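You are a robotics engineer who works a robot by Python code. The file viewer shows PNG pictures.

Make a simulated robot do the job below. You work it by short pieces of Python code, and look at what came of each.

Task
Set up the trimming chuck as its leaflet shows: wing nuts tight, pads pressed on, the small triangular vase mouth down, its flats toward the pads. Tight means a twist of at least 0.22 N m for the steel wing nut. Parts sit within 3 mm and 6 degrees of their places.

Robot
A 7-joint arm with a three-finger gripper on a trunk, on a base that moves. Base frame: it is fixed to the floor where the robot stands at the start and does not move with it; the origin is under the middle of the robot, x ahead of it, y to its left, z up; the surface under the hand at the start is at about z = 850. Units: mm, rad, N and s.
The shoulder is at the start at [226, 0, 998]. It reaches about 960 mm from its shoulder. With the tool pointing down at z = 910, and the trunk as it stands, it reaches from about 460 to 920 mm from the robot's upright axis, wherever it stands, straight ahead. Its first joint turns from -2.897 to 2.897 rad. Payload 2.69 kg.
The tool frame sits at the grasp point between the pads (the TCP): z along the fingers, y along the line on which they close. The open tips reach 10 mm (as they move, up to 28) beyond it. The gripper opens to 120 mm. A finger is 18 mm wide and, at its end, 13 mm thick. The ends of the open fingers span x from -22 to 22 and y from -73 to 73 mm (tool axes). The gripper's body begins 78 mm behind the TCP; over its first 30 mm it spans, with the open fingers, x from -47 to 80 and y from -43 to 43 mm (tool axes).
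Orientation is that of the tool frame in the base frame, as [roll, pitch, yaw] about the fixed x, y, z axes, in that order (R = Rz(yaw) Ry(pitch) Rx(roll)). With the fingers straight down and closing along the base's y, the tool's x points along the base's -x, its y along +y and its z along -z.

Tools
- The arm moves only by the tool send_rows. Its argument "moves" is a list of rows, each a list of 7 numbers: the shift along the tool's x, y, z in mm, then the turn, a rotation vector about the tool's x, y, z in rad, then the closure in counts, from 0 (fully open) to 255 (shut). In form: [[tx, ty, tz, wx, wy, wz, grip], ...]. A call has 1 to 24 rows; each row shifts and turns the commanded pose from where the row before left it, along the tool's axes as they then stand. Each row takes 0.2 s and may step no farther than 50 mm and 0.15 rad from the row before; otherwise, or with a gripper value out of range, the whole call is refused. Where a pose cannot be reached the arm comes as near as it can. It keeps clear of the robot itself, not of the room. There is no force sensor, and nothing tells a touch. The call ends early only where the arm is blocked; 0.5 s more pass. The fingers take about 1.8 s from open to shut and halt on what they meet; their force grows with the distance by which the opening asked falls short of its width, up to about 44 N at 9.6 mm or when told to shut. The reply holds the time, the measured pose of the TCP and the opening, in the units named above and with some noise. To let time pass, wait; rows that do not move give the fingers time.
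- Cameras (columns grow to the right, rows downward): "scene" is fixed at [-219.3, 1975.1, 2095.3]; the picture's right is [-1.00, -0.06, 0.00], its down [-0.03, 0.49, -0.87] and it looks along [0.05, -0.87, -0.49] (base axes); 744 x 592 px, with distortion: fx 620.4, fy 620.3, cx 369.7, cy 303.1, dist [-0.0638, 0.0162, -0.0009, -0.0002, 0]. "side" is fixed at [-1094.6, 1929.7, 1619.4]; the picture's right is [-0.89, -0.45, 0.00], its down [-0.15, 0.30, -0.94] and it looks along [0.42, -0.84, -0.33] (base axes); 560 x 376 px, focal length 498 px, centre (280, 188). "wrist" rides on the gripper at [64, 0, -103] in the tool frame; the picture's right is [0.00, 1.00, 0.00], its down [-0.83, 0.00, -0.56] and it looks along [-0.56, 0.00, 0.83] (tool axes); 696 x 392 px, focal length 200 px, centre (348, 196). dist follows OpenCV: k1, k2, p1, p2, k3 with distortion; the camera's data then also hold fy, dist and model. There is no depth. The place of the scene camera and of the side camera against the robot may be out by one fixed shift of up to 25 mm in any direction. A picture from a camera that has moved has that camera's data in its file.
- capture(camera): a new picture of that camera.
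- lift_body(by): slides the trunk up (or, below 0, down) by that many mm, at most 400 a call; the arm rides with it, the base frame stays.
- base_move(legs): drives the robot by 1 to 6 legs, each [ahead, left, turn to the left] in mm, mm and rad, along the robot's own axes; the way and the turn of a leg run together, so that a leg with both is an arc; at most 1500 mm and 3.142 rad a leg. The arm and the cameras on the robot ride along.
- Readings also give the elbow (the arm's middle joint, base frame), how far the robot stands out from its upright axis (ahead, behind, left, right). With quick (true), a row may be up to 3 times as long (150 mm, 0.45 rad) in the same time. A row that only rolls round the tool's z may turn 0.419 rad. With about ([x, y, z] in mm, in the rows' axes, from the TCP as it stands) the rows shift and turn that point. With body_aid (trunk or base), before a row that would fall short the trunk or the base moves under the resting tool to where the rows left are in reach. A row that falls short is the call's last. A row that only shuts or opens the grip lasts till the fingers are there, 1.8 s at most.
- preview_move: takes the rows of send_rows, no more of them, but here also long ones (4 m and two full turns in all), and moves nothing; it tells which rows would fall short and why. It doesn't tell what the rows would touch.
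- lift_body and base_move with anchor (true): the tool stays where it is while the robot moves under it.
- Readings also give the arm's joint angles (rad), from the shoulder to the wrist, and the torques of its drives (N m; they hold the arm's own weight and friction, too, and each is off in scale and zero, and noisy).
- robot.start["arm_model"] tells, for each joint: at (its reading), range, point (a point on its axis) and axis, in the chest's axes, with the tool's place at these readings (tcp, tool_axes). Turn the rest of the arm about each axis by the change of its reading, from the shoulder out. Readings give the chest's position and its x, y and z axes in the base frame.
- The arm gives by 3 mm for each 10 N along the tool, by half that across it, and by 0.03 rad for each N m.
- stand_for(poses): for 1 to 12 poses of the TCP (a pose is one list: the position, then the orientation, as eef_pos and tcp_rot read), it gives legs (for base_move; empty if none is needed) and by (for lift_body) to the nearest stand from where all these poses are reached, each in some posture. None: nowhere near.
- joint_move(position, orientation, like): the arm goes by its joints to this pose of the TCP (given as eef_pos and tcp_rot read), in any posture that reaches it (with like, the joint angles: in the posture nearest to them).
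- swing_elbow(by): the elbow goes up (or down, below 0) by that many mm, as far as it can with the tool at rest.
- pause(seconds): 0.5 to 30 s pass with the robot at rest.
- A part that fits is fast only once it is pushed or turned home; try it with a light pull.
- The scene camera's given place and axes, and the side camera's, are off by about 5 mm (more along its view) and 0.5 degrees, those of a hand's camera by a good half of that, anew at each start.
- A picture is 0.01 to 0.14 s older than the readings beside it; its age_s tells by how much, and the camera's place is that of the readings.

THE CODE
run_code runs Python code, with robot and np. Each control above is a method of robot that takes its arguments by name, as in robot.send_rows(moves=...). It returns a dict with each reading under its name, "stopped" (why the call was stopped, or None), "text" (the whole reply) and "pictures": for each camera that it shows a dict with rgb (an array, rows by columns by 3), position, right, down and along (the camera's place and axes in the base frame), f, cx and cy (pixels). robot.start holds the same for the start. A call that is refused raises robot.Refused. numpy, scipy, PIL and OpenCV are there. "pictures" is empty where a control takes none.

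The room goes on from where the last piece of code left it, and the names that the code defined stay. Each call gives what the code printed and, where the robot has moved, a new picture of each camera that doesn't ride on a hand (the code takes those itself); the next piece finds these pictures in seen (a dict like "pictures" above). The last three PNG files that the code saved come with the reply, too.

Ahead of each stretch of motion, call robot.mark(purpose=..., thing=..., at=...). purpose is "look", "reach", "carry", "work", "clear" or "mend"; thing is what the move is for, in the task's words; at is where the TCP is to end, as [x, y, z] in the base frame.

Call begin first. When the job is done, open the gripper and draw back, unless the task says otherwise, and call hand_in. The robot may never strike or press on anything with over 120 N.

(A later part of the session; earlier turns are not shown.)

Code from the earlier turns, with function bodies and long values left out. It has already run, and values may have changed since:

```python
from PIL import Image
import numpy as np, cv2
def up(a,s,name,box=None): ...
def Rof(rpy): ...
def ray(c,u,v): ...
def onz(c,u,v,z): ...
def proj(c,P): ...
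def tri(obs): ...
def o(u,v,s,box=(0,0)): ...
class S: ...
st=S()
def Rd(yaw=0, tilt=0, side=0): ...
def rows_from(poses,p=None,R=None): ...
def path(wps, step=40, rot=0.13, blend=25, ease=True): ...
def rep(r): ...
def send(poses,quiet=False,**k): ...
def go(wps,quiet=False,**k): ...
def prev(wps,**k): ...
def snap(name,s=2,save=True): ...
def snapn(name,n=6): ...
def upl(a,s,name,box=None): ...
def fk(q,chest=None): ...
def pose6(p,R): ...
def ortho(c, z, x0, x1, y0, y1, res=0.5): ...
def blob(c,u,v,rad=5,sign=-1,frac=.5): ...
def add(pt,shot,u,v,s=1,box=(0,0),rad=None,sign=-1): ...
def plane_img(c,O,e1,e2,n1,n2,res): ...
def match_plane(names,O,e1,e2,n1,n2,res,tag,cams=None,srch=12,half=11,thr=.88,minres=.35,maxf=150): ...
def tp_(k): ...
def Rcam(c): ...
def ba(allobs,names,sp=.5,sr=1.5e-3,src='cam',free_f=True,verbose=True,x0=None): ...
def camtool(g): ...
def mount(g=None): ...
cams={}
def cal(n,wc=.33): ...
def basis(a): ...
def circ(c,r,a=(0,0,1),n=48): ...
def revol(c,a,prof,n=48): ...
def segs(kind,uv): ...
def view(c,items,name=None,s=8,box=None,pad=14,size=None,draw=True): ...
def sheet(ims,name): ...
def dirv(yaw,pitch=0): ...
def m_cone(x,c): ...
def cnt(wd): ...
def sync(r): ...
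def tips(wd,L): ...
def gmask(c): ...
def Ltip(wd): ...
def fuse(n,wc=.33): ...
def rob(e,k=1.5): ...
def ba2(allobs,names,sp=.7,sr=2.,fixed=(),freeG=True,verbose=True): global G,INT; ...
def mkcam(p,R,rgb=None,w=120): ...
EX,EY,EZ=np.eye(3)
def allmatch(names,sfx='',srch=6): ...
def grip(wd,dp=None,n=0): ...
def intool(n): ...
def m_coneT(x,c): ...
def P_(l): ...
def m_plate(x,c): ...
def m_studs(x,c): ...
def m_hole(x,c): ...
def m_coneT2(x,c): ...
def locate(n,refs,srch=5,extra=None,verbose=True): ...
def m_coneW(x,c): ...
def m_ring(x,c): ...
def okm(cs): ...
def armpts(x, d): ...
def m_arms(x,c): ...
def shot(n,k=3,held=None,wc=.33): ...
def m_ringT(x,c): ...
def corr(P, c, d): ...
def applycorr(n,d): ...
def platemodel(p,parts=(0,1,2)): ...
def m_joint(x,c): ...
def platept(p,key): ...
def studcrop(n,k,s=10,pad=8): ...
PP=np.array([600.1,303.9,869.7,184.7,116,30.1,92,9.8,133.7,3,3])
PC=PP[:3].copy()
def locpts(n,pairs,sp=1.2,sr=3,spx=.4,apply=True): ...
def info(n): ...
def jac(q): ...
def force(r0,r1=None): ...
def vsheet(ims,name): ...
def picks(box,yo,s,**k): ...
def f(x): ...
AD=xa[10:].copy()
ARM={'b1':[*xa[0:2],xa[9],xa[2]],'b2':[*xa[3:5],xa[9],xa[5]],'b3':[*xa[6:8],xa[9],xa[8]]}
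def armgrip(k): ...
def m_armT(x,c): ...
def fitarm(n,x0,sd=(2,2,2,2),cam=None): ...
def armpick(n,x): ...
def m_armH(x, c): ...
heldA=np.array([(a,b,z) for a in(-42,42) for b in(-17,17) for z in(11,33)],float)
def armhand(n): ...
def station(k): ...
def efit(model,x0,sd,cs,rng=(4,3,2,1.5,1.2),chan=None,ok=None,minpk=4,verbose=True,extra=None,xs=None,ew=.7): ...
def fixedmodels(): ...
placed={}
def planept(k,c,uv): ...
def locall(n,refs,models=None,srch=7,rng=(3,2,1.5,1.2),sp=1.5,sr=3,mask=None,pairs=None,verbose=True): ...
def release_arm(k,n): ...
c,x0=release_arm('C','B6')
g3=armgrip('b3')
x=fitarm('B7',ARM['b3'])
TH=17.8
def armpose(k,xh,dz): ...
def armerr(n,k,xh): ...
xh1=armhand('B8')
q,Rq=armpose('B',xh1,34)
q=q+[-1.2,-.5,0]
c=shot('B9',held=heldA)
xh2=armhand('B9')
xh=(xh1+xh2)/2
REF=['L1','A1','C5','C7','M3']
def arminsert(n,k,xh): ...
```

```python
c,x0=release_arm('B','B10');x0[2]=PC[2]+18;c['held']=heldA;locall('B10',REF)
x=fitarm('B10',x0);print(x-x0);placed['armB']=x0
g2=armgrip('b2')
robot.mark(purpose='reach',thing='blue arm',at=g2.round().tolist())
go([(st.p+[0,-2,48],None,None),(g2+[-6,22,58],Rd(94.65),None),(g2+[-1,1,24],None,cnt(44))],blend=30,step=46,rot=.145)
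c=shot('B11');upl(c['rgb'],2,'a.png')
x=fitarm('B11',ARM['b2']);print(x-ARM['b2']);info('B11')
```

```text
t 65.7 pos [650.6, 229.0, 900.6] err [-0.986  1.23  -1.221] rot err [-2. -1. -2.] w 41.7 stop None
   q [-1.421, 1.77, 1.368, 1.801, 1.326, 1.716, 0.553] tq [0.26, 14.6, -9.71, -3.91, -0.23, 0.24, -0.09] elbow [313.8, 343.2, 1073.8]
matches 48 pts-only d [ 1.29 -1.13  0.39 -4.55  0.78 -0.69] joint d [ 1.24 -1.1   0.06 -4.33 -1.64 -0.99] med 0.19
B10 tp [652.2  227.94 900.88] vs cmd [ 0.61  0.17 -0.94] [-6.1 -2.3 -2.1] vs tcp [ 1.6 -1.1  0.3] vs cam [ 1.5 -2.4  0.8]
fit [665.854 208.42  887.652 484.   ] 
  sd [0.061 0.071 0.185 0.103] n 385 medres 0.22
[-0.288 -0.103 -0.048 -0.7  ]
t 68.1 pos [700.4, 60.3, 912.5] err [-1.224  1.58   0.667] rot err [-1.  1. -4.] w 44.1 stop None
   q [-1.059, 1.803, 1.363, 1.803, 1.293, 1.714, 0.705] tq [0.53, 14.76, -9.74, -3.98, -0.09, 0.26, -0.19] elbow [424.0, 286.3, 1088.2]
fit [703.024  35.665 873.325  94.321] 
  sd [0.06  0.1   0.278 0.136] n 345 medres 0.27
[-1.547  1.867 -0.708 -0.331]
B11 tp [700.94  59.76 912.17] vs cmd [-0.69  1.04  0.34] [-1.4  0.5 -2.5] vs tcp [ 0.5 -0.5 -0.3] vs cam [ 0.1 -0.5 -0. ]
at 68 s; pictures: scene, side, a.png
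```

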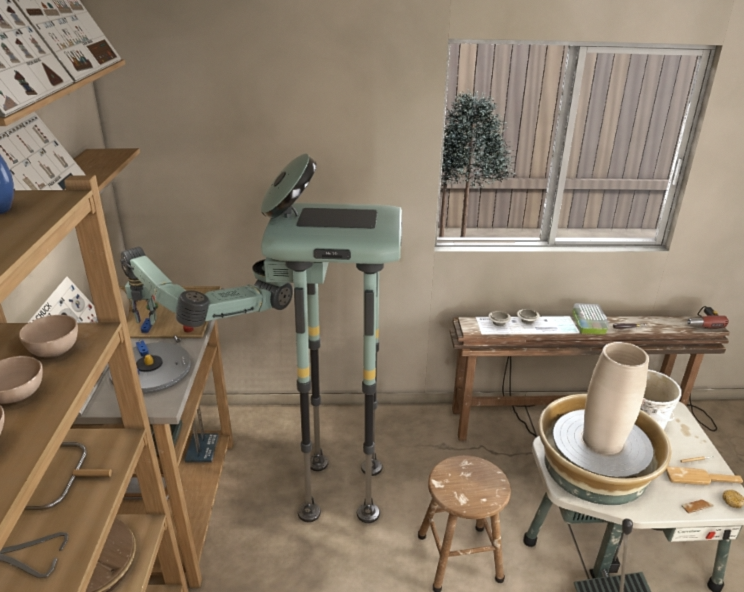

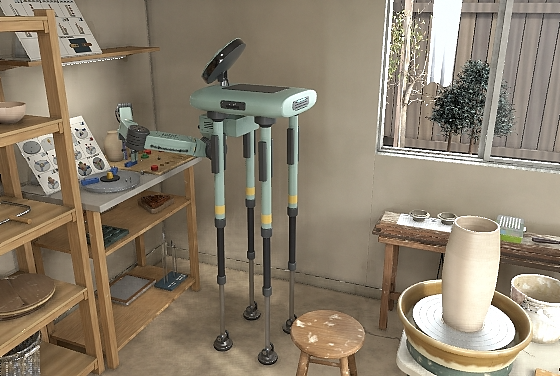

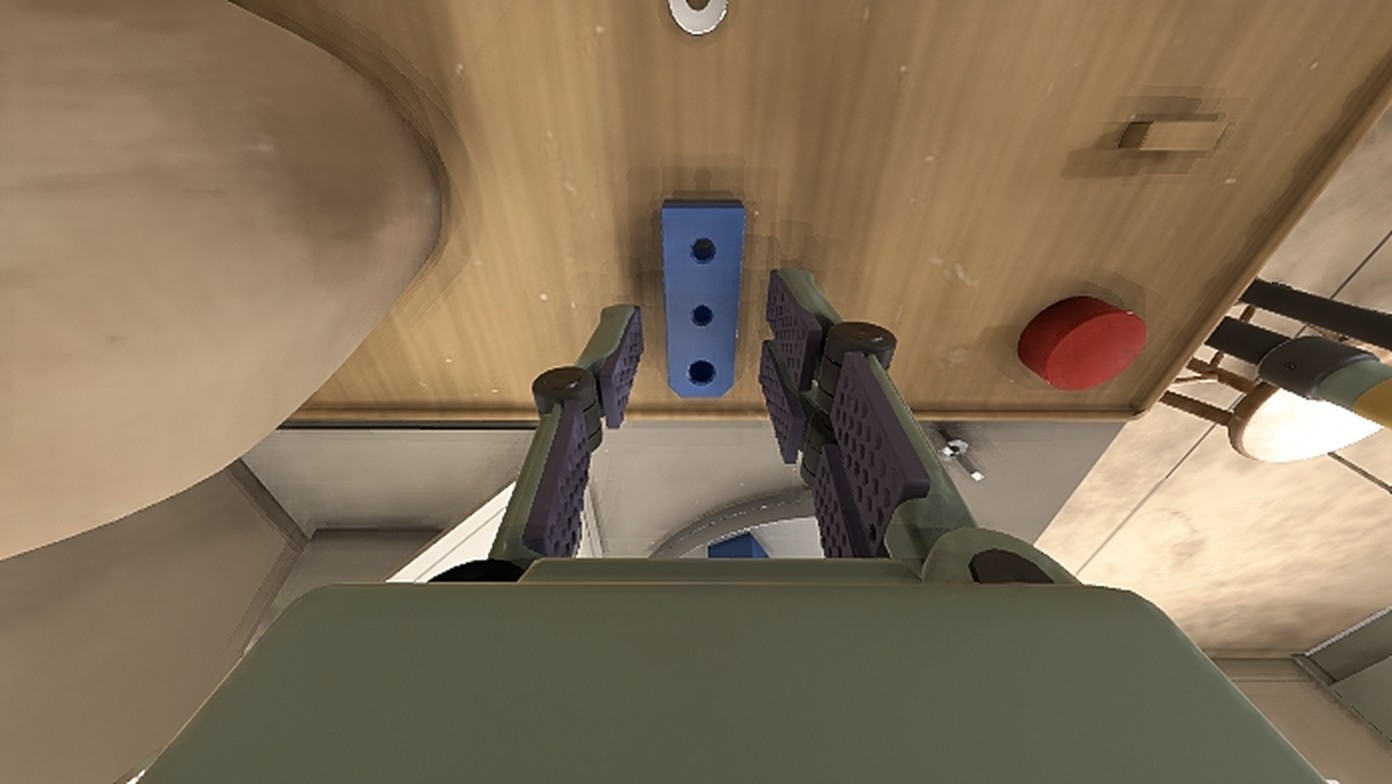

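```python
armpick('B11',x)
c=shot('B12',held=heldA);xh1=armhand('B12')
q,Rq=armpose('A',xh1,34.5);q=q+[-.8,-.8,0]
wp=[(st.p+[-8,8,62],None,None),(q+[14,-26,14],Rq,None),(q,Rq,None)]
pv=robot.preview_move(moves=rows_from(path(wp,blend=30,step=46,rot=.145)))['text'];print(pv)
if 'every row' in pv:
    robot.mark(purpose='carry',thing='blue arm',at=armpose('A',xh1,0)[0].round().tolist())
    go(wp,blend=30,step=46,rot=.145)
    c=shot('B13',held=heldA);upl(c['rgb'],2,'a.png')
    locall('B13',REF);xh2=armhand('B13');xh=(xh1+xh2)/2;e=armerr('B13','A',xh)
```

```text
t 70.2 pos [701.7, 58.3, 886.9] err [-0.204 -0.258  0.115] rot err [ 1.  1. -1.] w 28.0 stop None
   q [-1.061, 1.772, 1.401, 1.829, 1.332, 1.679, 0.695] tq [0.79, 14.5, -9.39, -3.32, -0.06, 0.22, -0.1] elbow [427.6, 290.6, 1074.2]
  force on hand [-0.1  0.5 -0.5] dtq [ 0.8   0.34 -0.17 -0.13 -0.08 -0.07  0.09]
fit [23.235  0.07  12.65   0.285  0.    -0.001] 
  sd [0.086 0.064 0.217 0.116 0.002 0.002] n 264 medres 0.23
every row is in reach
t 73.5 pos [508.3, 296.0, 934.7] err [1.467 0.457 0.05 ] rot err [-2.  3. -0.] w 28.0 stop None
   q [-1.841, 1.747, 1.216, 2.018, 1.248, 1.808, 2.808] tq [0.52, 13.52, -8.56, -4.13, 0.07, 0.25, -0.14] elbow [163.5, 347.2, 1075.5]
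matches 33 pts-only d [ 0.62  0.57 -1.45 -2.55 -0.85  2.02] joint d [ 0.36 -0.76 -1.5  -0.84  0.79  5.69] med 0.8
B13 tp [508.06 295.19 932.75] vs cmd [ 1.23 -0.36 -1.9 ] [-2.2  3.1  6.2] vs tcp [-0.2 -0.8 -1.9] vs cam [ 0.1 -1.1 -0.6]
fit [23.283 -0.038 12.558 -0.023  0.    -0.001] 
  sd [0.08  0.055 0.217 0.121 0.002 0.002] n 267 medres 0.21
stud top - hole bottom [-0.33  1.42 -2.62]  pin top - hole bottom [ -0.4    1.2  -21.86]
at 73 s; pictures: scene, side, a.png
```

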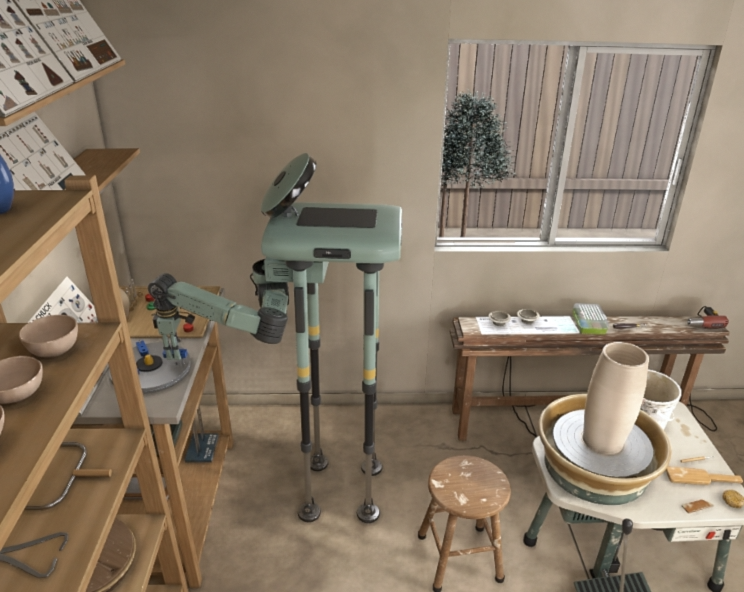

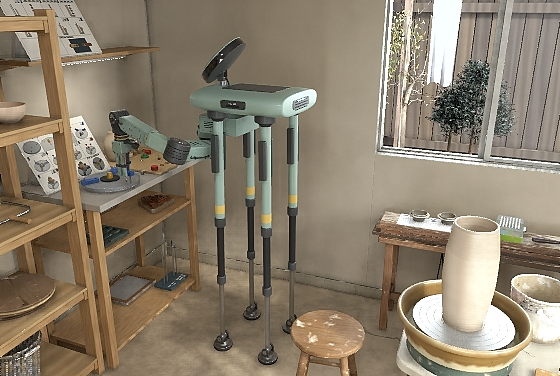

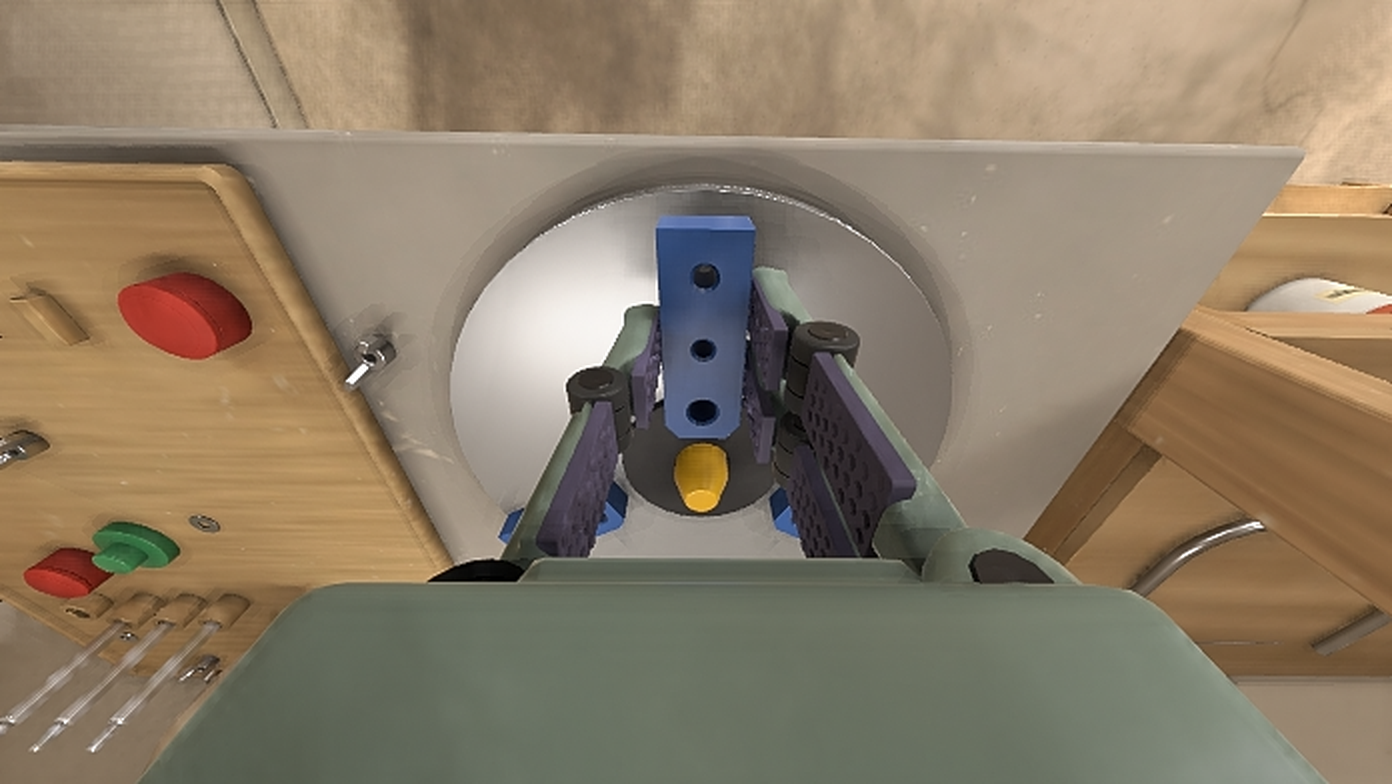

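```python
fuse('B13')['held']=heldA
locall('B13',[]);e=armerr('B13','A',xh);c=cams['B13']
vsheet([view(c,fixedmodels(),s=4,box=(210,80,490,280)),view(c,[('loop',circ(platept(PP,'Ast'),2.1)),('loop',circ(platept(PP,'Ast')-EZ,3))],s=16,pad=12)],'a.png')
```

```text
matches 0 pts-only d [0. 0. 0. 0. 0. 0.] joint d [ 0.33 -0.36 -1.45 -0.35  2.13 -0.14] med None
B13 tp [508.04 295.59 932.8 ] vs cmd [ 1.21  0.04 -1.85] [-1.7  4.4  0.4] vs tcp [-0.3 -0.4 -1.9] vs cam [ 0.1 -0.7 -0.6]
stud top - hole bottom [-0.25  0.87 -2.69]  pin top - hole bottom [ -0.34   0.79 -21.9 ]
at 73 s; pictures: a.png
```

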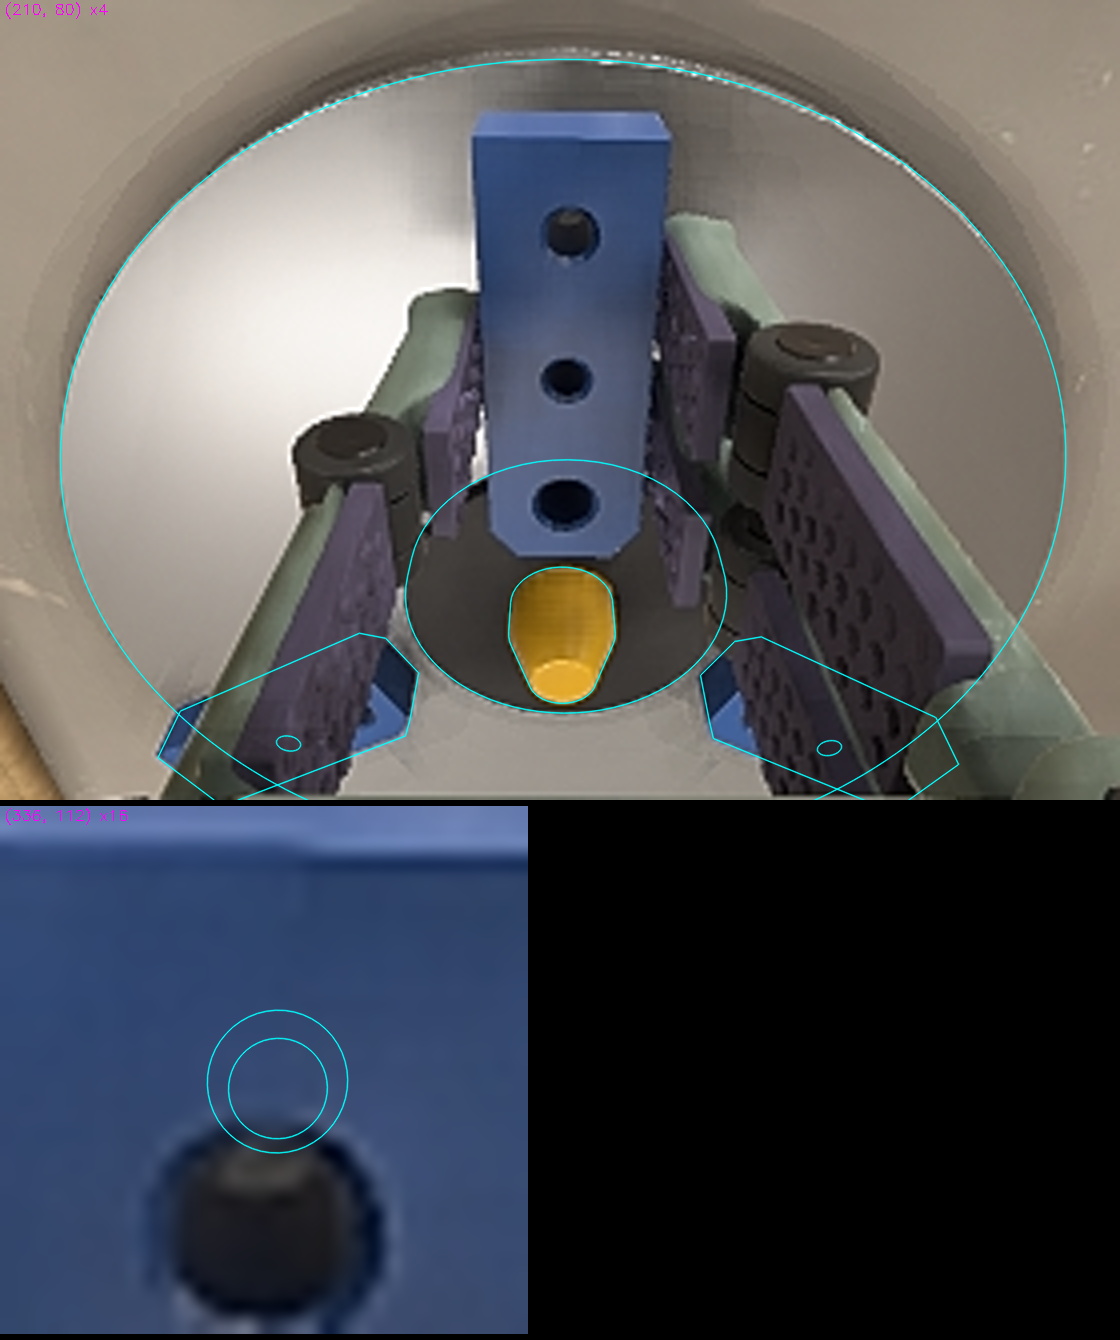

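```python
REF0=REF;REF=[]
print(arminsert('B13','A',xh));REF=REF0
sheet([view(cams[n],[('loop',circ(platept(PP,'Ast'),2.1))],s=16,pad=12) for n in ['B13a','B13b'] if n in cams],'a.png')
```

```text
stud top - hole bottom [-0.25  0.87 -2.69]  pin top - hole bottom [ -0.34   0.79 -21.9 ]
t 74.7 pos [507.2, 296.9, 912.8] err [ 0.664  0.526 -1.157] rot err [-2.  3.  1.] w 28.0 stop None
   q [-1.852, 1.717, 1.251, 2.044, 1.286, 1.785, 2.806] tq [-0.06, 13.55, -9.6, -3.98, -0.06, 0.58, -0.12] elbow [160.2, 350.1, 1064.8]
  force on hand [ 1.5  0.3 -3. ] dtq [-0.58  0.03 -1.04  0.15 -0.13  0.33  0.02]
matches 0 pts-only d [0. 0. 0. 0. 0. 0.] joint d [ 0.67 -0.56 -0.7  -0.2   3.33 -0.19] med None
B13a tp [507.68 296.34 912.29] vs cmd [ 1.14 -0.03 -1.66] [-1.4  6.   0.7] vs tcp [ 0.5 -0.6 -0.5] vs cam [ 0.4 -1.1  0.1]
stud top - hole bottom [ 0.15  0.12 17.77]  pin top - hole bottom [ 0.07  0.03 -1.4 ]
t 75.6 pos [507.2, 297.4, 901.9] err [0.577 0.969 0.275] rot err [1. 1. 1.] w 28.0 stop None
   q [-1.854, 1.702, 1.272, 2.056, 1.311, 1.772, 2.805] tq [0.25, 13.18, -8.42, -3.5, -0.05, 0.5, -0.17] elbow [157.6, 350.4, 1054.2]
  force on hand [-0.3  0.2  3.4] dtq [ 0.31 -0.37  1.18  0.48  0.01 -0.08 -0.05]
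matches 0 pts-only d [0. 0. 0. 0. 0. 0.] joint d [ 1.1  -1.02 -0.8   0.93  1.72 -0.4 ] med None
B13b tp [507.92 296.51 900.45] vs cmd [ 1.29  0.08 -1.17] [1.  3.2 0.8] vs tcp [ 0.7 -0.9 -1.4] vs cam [ 1.3 -2.2  0.2]
stud top - hole bottom [-0.17 -0.12 29.69]  pin top - hole bottom [-0.25 -0.21 10.45]
True
at 76 s; pictures: scene, side, a.png
```

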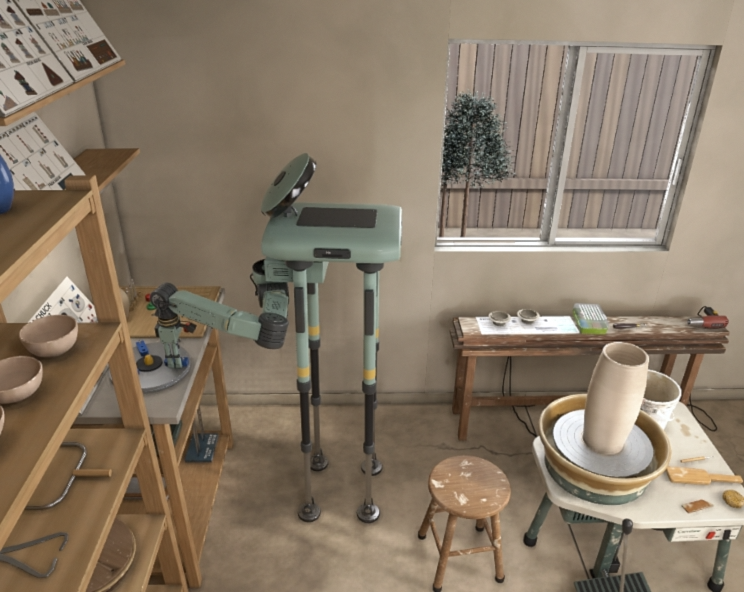

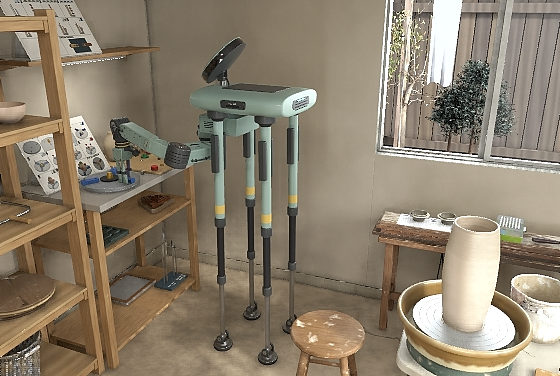

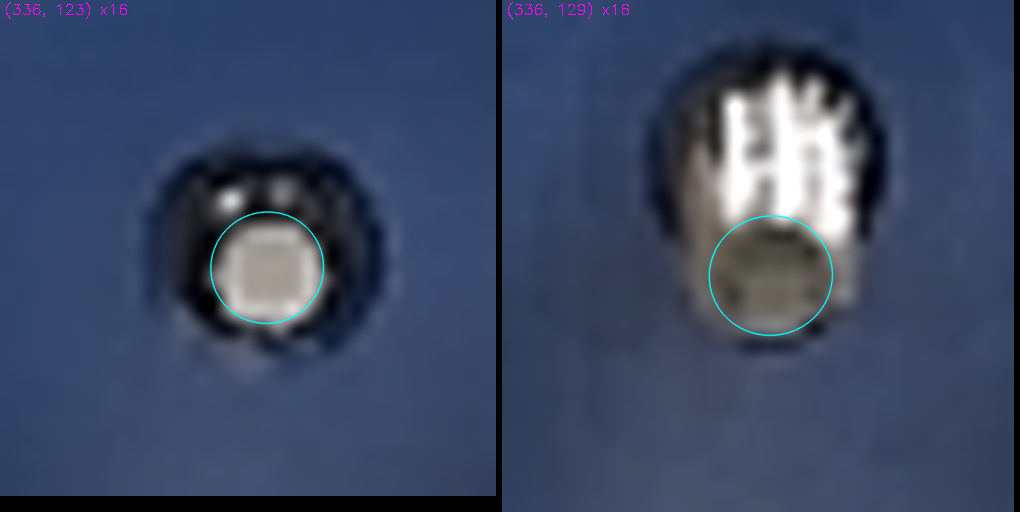

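```python
c,x0=release_arm('A','B14');x0[2]=PC[2]+18;c['held']=heldA;locall('B14',[])
x=fitarm('B14',x0);print(x-x0);placed['armA']=x0
for n,k in [('B0','b1'),('B7','b3'),('B11','b2')]:
    fuse(n);locall(n,['w0','A3','A2','C1'],models=armpts(ARM[k],AD)+(armpts(ARM['b2'],AD)+armpts(ARM['b3'],AD) if n=='B0' else []),rng=(4,3,2,1.5,1.2))
P,e=tri([(cams['w0'],*o(227,108,2)),(cams['A3'],*o(928,22,2)),(cams['C5'],*o(1273,177,2)),(cams['B7'],*o(1146,184,2))]);print(P,e)
W3=P
sheet([view(cams[n],[('loop',circ(W3,9))],size=380,pad=10,draw=False) for n in ['w0','A3','C5','B0','B7']],'a.png')
```

```text
t 76.4 pos [507.2, 297.5, 901.8] err [0.577 1.069 0.175] rot err [0. 3. 1.] w 41.7 stop None
   q [-1.852, 1.702, 1.272, 2.056, 1.311, 1.772, 2.805] tq [0.5, 12.86, -8.67, -4.05, -0.1, 0.27, -0.15] elbow [161.1, 351.6, 1056.7]
matches 0 pts-only d [0. 0. 0. 0. 0. 0.] joint d [ 1.03 -1.06 -1.39 -0.25  1.81 -0.41] med None
B14 tp [507.84 296.5  899.81] vs cmd [ 1.22  0.07 -1.82] [-0.2  4.4  0.7] vs tcp [ 0.6 -1.  -2. ] vs cam [ 1.2 -2.2 -0.4]
fit [484.6   294.367 887.407 364.992] 
  sd [0.074 0.043 0.192 0.098] n 390 medres 0.19
[ 0.12  -0.027 -0.293  0.292]
matches 16 pts-only d [ 1.47 -2.2   0.3   0.29 -0.29  0.77] joint d [ 1.58 -2.22  0.26  0.33  1.    1.38] med 0.28
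B0 tp [629.34 -11.3  913.65] vs cmd [ 1.15 -2.21  1.81] [1.8 0.2 1.4] vs tcp [ 1.4 -3.   0.1] vs cam [ 2.1 -1.5 -1.2]
matches 7 pts-only d [ 0.77 -1.36 -0.07 -1.1   0.   -0.36] joint d [ 1.17 -1.92  0.19 -0.36  0.13  1.33] med 0.28
B7 tp [ 657.05 -189.35  911.55] vs cmd [ 0.73 -0.97 -0.28] [-1.4  1.2 -1.9] vs tcp [ 1.7 -2.6 -0.9] vs cam [ 1.1 -2.2  1.8]
matches 10 pts-only d [ 1.31 -1.55  0.34 -1.67  2.06  0.72] joint d [ 1.54 -1.63  0.35 -1.51  2.79  0.53] med 0.36
B11 tp [702.48  58.13 912.52] vs cmd [ 0.86 -0.59  0.69] [-2.9  3.3 -2. ] vs tcp [ 2.1 -2.2  0. ] vs cam [ 1.7 -2.1  0.3]
[ 502.494 -245.749  855.69 ] [array([0.4, 0.1]), array([ 0.1, -0.3]), array([ 0.6, -0.1]), array([-0.9, -0. ])]
at 76 s; pictures: scene, side, a.png
```

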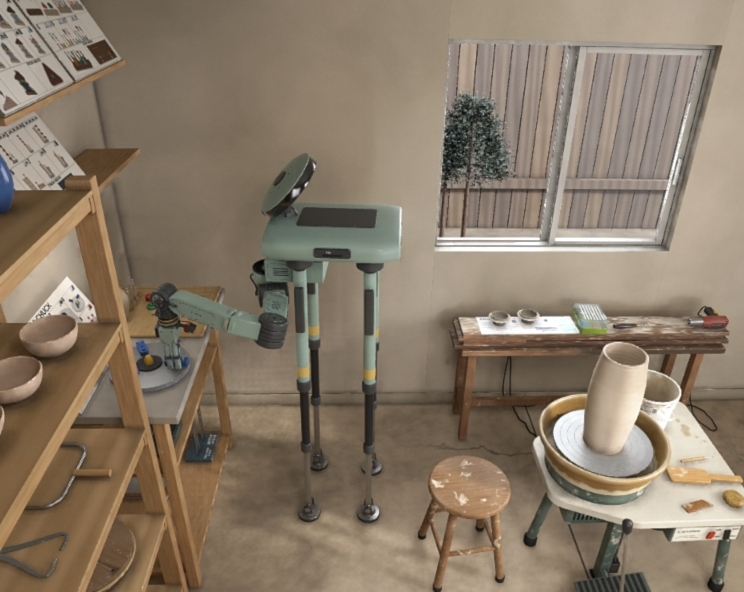

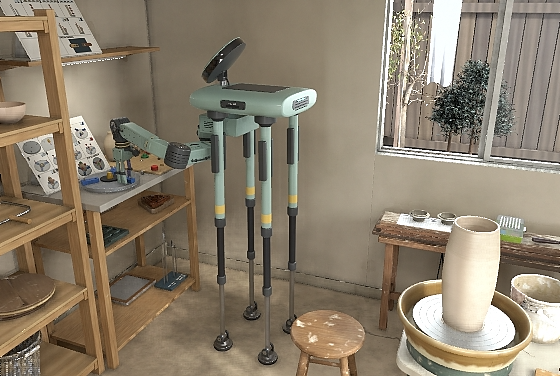

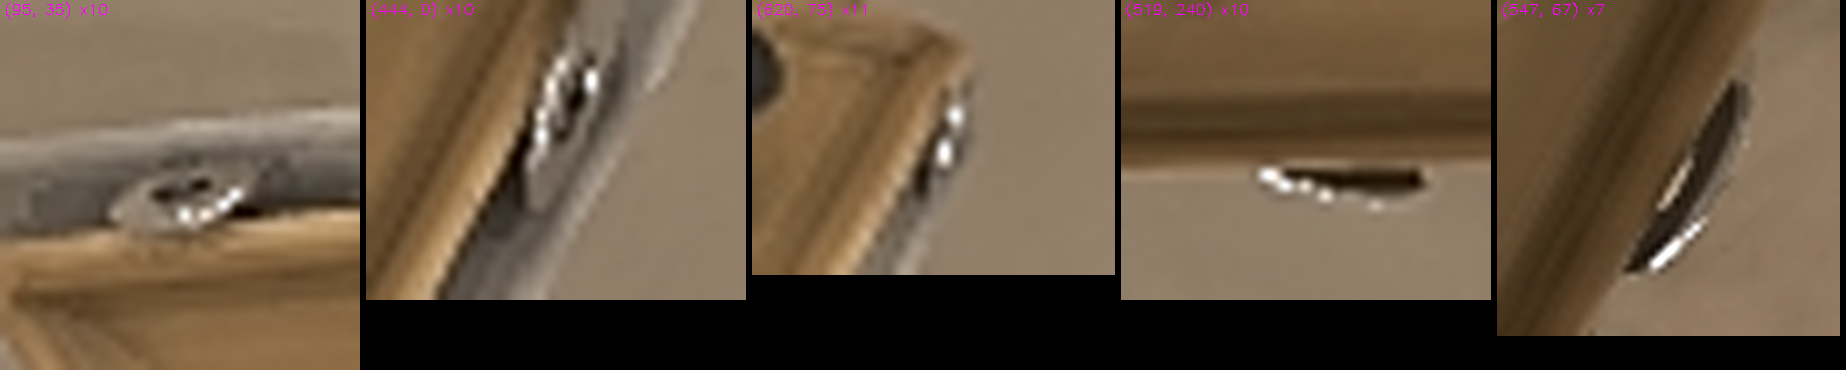

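```python
def m_wash(x,c,R=None):
    a=np.array([x[3],x[4],1.])
    return [('hull',revol(x[:3],a,[(0,x[5]),(-x[7],x[5])],36)),('loop',circ(x[:3],x[6],a,24))]
cs=[cams[n] for n in ['B0','A3','B11','w0']]
xw1=efit(m_wash,[711.3,-34.7,858,0,0,9,3.2,1.6],[2,2,2,.005,.005,1,.5,.5],cs,rng=(2.5,2,1.5,1.2),minpk=8)
P=onz(cams['B7'],*o(77,220,2),858);print(P,onz(cams['w0'],*o(473,506,2),858))
xw2=efit(m_wash,[*P,0,0,*xw1[5:]],[2,2,.3,.005,.005,.1,.1,.1],[cams['B7']],rng=(2.5,2,1.5,1.2),minpk=8)
sheet([view(cams[n],m_wash(xw1,None),size=420,pad=6) for n in ['B0','A3','B11']]+[view(cams['B7'],m_wash(xw2,None),size=420,pad=6)],'a.png')
```

```text
fit [711.966 -34.289 858.315   0.      0.      8.552   3.682   1.224] 
  sd [0.056 0.053 0.2   0.005 0.005 0.047 0.063 0.297] n 324 medres 0.2
[ 890.671 -202.379  858.   ] [ 890.579 -201.331  858.   ]
fit [ 891.817 -201.587  858.005    0.002    0.001    8.48     3.704    1.116] 
  sd [0.431 0.128 0.291 0.005 0.005 0.066 0.081 0.09 ] n 122 medres 0.24
at 76 s; pictures: a.png
```

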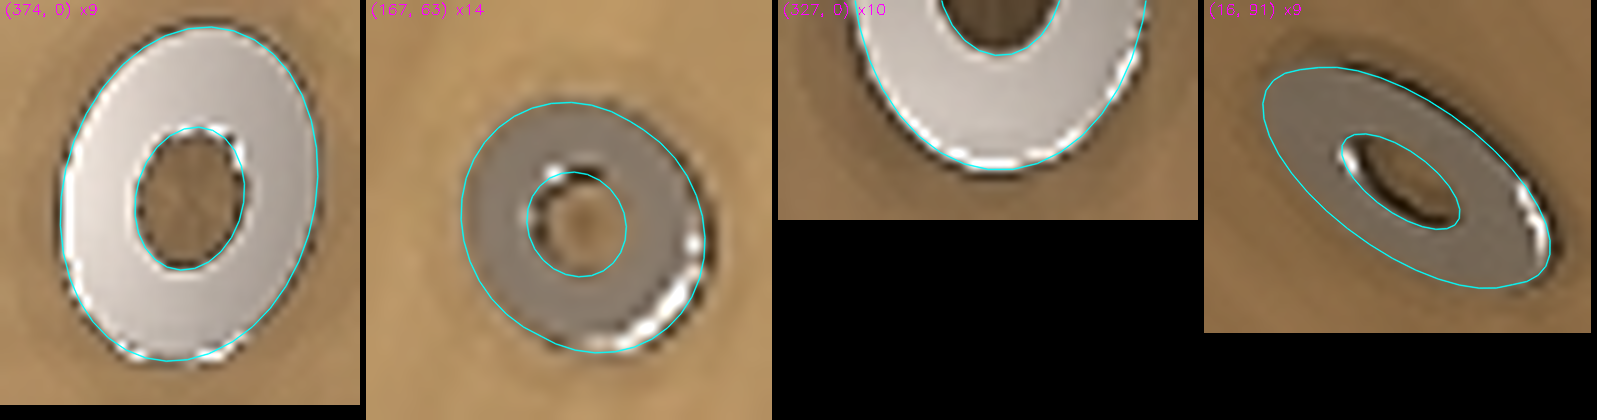

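```python
BIAS=np.array([.9,-.6,-.7])   # map minus command, typical
W1=np.array([712,-34.3,858.3]);W2=np.array([891.3,-201.6,858.3])
robot.mark(purpose='reach',thing='washer',at=[712,-34,885])
g=W1-BIAS+[0,0,26.4]
go([(st.p+[3,-3,52],None,None),(g+[-22,30,62],Rd(100),cnt(30)),(g+[0,0,12],None,None)],blend=35,step=46,rot=.145)
c=shot('W0');upl(c['rgb'],2,'a.png');locall('W0',['B0','B11','A3','B7'],models=[])
WD=[8.8,3.5,1.6]
def fitwash(n,x0,cam=None,sd=(2,2,.3,.005,.005),hand=False):
    c=cam or cams[n];m=gmask({**c,'held':None,'w':c['w']+2.5})
    sg=-1 if hand else 1
    f=lambda x,c:[('hull',revol(x[:3],[x[3],x[4],sg],[(0,WD[0]),(-WD[2],WD[0])],36)),('loop',circ(x[:3],WD[1],[x[3],x[4],sg],24))]
    x=efit(f,x0,sd,[c],rng=(3,2,1.5,1.2),minpk=6,ok=lambda ci,mi,q:m[int(q[1]),int(q[0])]>0)
    return x,view(c,f(x,c),s=12,pad=22)
x,im=fitwash('W0',[*W1,0,0]);Image.fromarray(im).save('b.png')
```

```text
t 80.0 pos [709.7, -31.0, 898.3] err [-1.4  2.7  0.9] rot err [3. 5. 0.] w 30.1 stop None
   q [-0.876, 1.89, 1.471, 1.799, 1.236, 1.595, 0.456] tq [0.23, 14.09, -9.19, -4.74, 0.05, 0.13, -0.08] elbow [471.6, 240.7, 1116.1]
matches 12 pts-only d [-0.2  -2.    0.16  0.29  3.08 -1.17] joint d [-0.2  -2.    0.16  0.29  3.08 -1.17] med 0.36
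W0 tp [709.73 -33.24 898.15] vs cmd [-1.37  0.46  0.75] [ 1.7  5.8 -0.8] vs tcp [ 0.  -2.2 -0.1] vs cam [ 0.7 -4.2 -0.1]
fit [712.038 -34.851 858.212  -0.      0.001] 
  sd [0.1   0.178 0.294 0.005 0.005] n 100 medres 0.24
at 80 s; pictures: scene, side, a.png, b.png
```

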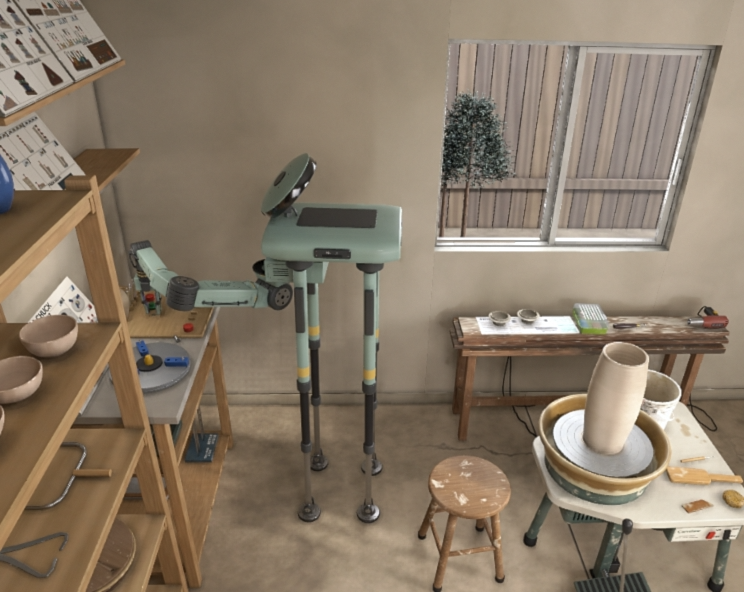

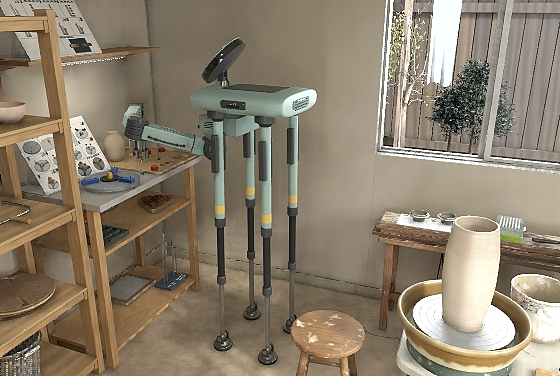

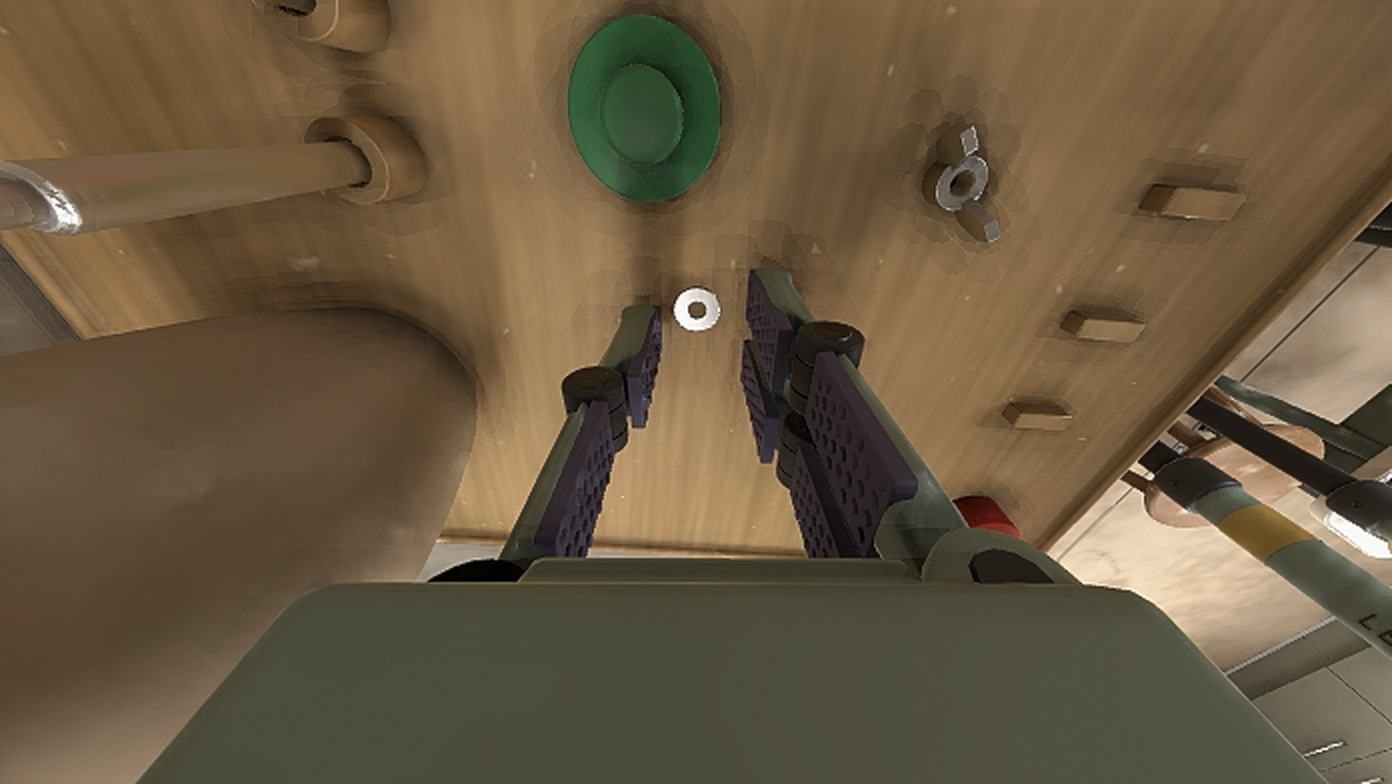

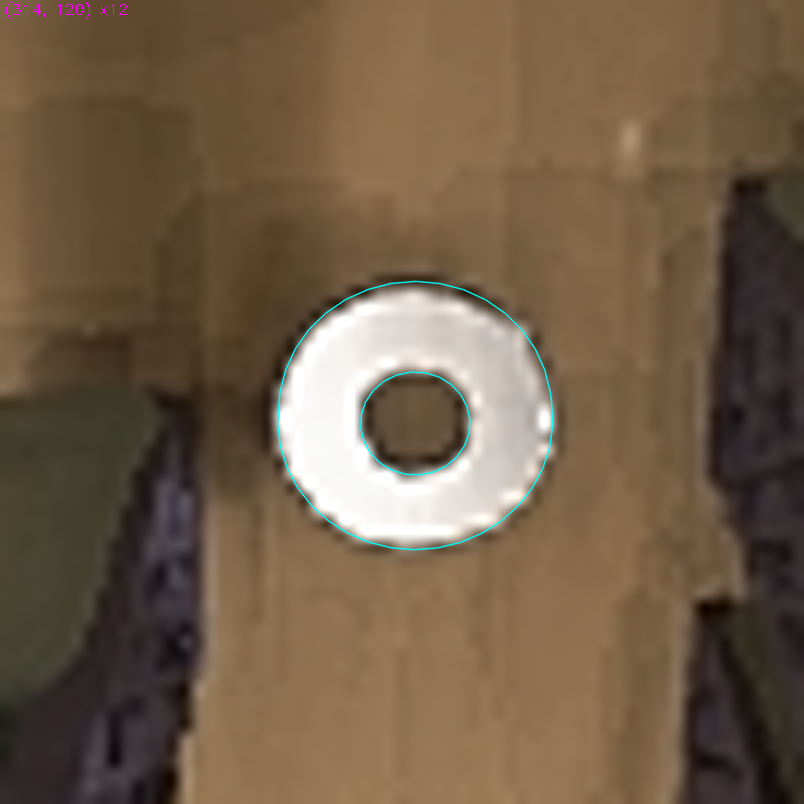

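```python
def washdown(n,x,press=.9):
    c=cams[n];r0=st.last
    d=np.array([x[0],x[1],x[2]-1.6+27.9-press])-c['tp'];q=st.p+d
    send([(q+[0,0,5],st.R,cnt(26)),(q+[0,0,1.5],st.R,cnt(26)),(q,st.R,cnt(26))]);return force(r0),r0
F,r0=washdown('W0',x)
c=shot('W1')
x1,im=fitwash('W1',[0,0,26,0,0],cam=intool('W1'),hand=True,sd=(2,2,1.5,.005,.005));Image.fromarray(im).save('b.png')
```

```text
t 80.7 pos [712.2, -33.1, 886.2] err [-1.204  2.213  3.342] rot err [3. 3. 0.] w 26.1 stop None
   q [-0.866, 1.874, 1.494, 1.798, 1.257, 1.58, 0.452] tq [1.91, 12.1, -6.86, -4.47, 0.11, -0.52, -0.13] elbow [474.8, 239.5, 1107.9]
  force on hand [-2.   2.2  7.4] dtq [ 1.68 -1.99  2.33  0.27  0.06 -0.65 -0.05]
fit [-0.105  0.86  27.97  -0.     0.   ] 
  sd [0.514 0.098 1.009 0.005 0.005] n 99 medres 0.22
at 81 s; pictures: scene, side, b.png
```

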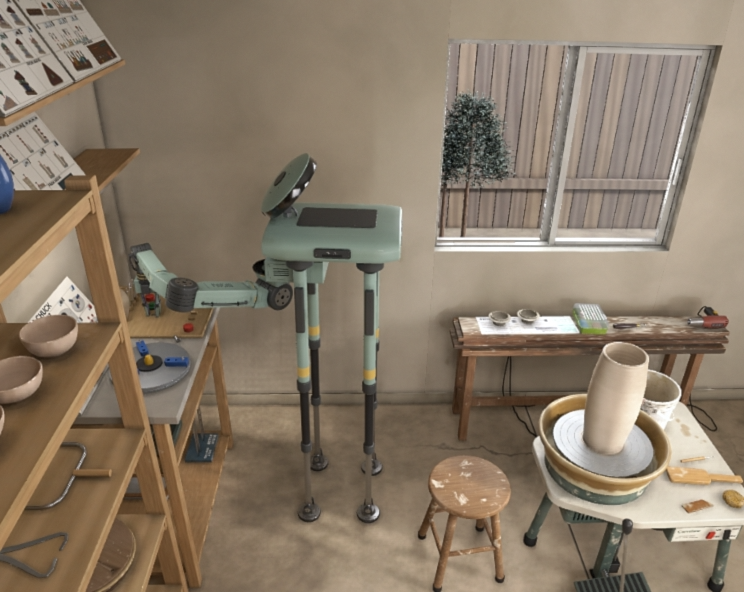

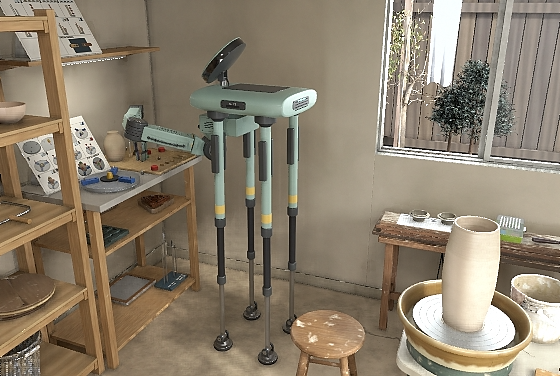

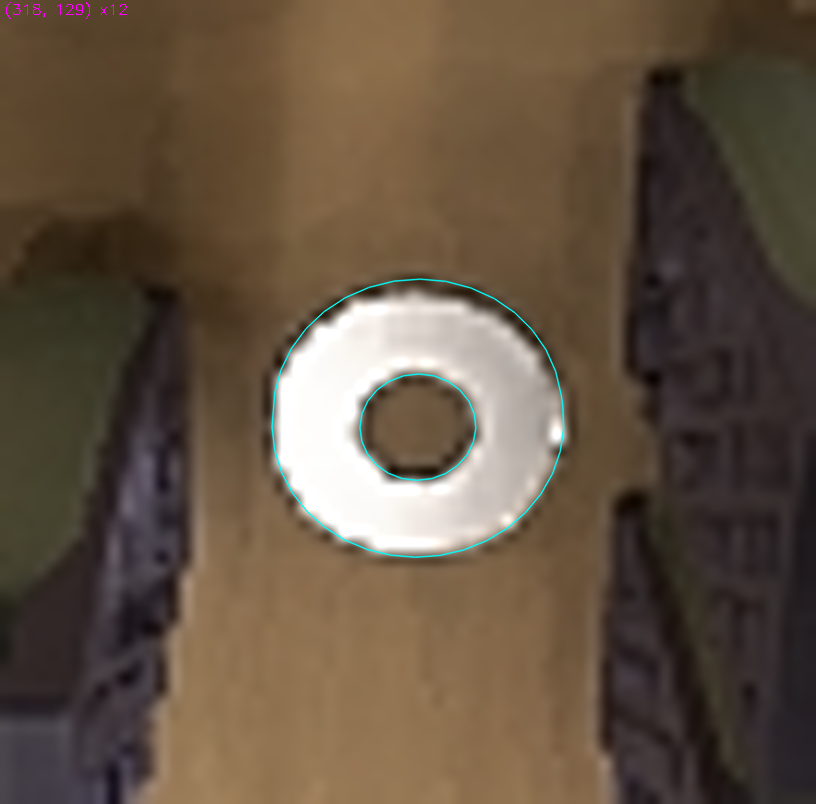

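```python
grip(12.5,dp=[0,0,1.0]);force(r0)
c=shot('W2');x2,im2=fitwash('W2',[0,0,27,0,0],cam=intool('W2'),hand=True,sd=(2,2,.3,.005,.005))
robot.mark(purpose='carry',thing='washer',at=[650,409,917])
go([(st.p+[-2,3,30],None,None)],step=20)
c=shot('W3');x3,im3=fitwash('W3',[0,0,27,0,0],cam=intool('W3'),hand=True,sd=(2,2,.3,.005,.005))
sheet([im2,im3],'b.png')
```

```text
t 86.0 pos [712.9, -35.4, 888.2] err [-0.504 -0.087  4.342] rot err [ 2. -2.  2.] w 12.8 stop None
   q [-0.86, 1.876, 1.494, 1.794, 1.257, 1.576, 0.449] tq [0.12, 12.84, -6.54, -4.06, -0.01, 0.4, -0.14] elbow [475.0, 235.7, 1106.4]
  force on hand [ 0.8 -0.8  6. ] dtq [-0.11 -1.25  2.65  0.68 -0.06  0.27 -0.06]
fit [-0.836  0.186 27.038 -0.001 -0.   ] 
  sd [0.193 0.148 0.297 0.005 0.005] n 64 medres 0.22
t 87.0 pos [710.1, -31.7, 915.0] err [-1.304  0.613  1.142] rot err [ 2. -0.  2.] w 12.8 stop None
   q [-0.874, 1.909, 1.45, 1.777, 1.216, 1.618, 0.464] tq [0.91, 14.6, -9.01, -5.41, -0.15, 0.33, -0.09] elbow [469.4, 238.1, 1124.3]
fit [-0.62   0.713 26.99   0.    -0.   ] 
  sd [0.238 0.217 0.298 0.005 0.005] n 42 medres 0.38
at 87 s; pictures: scene, side, b.png
```

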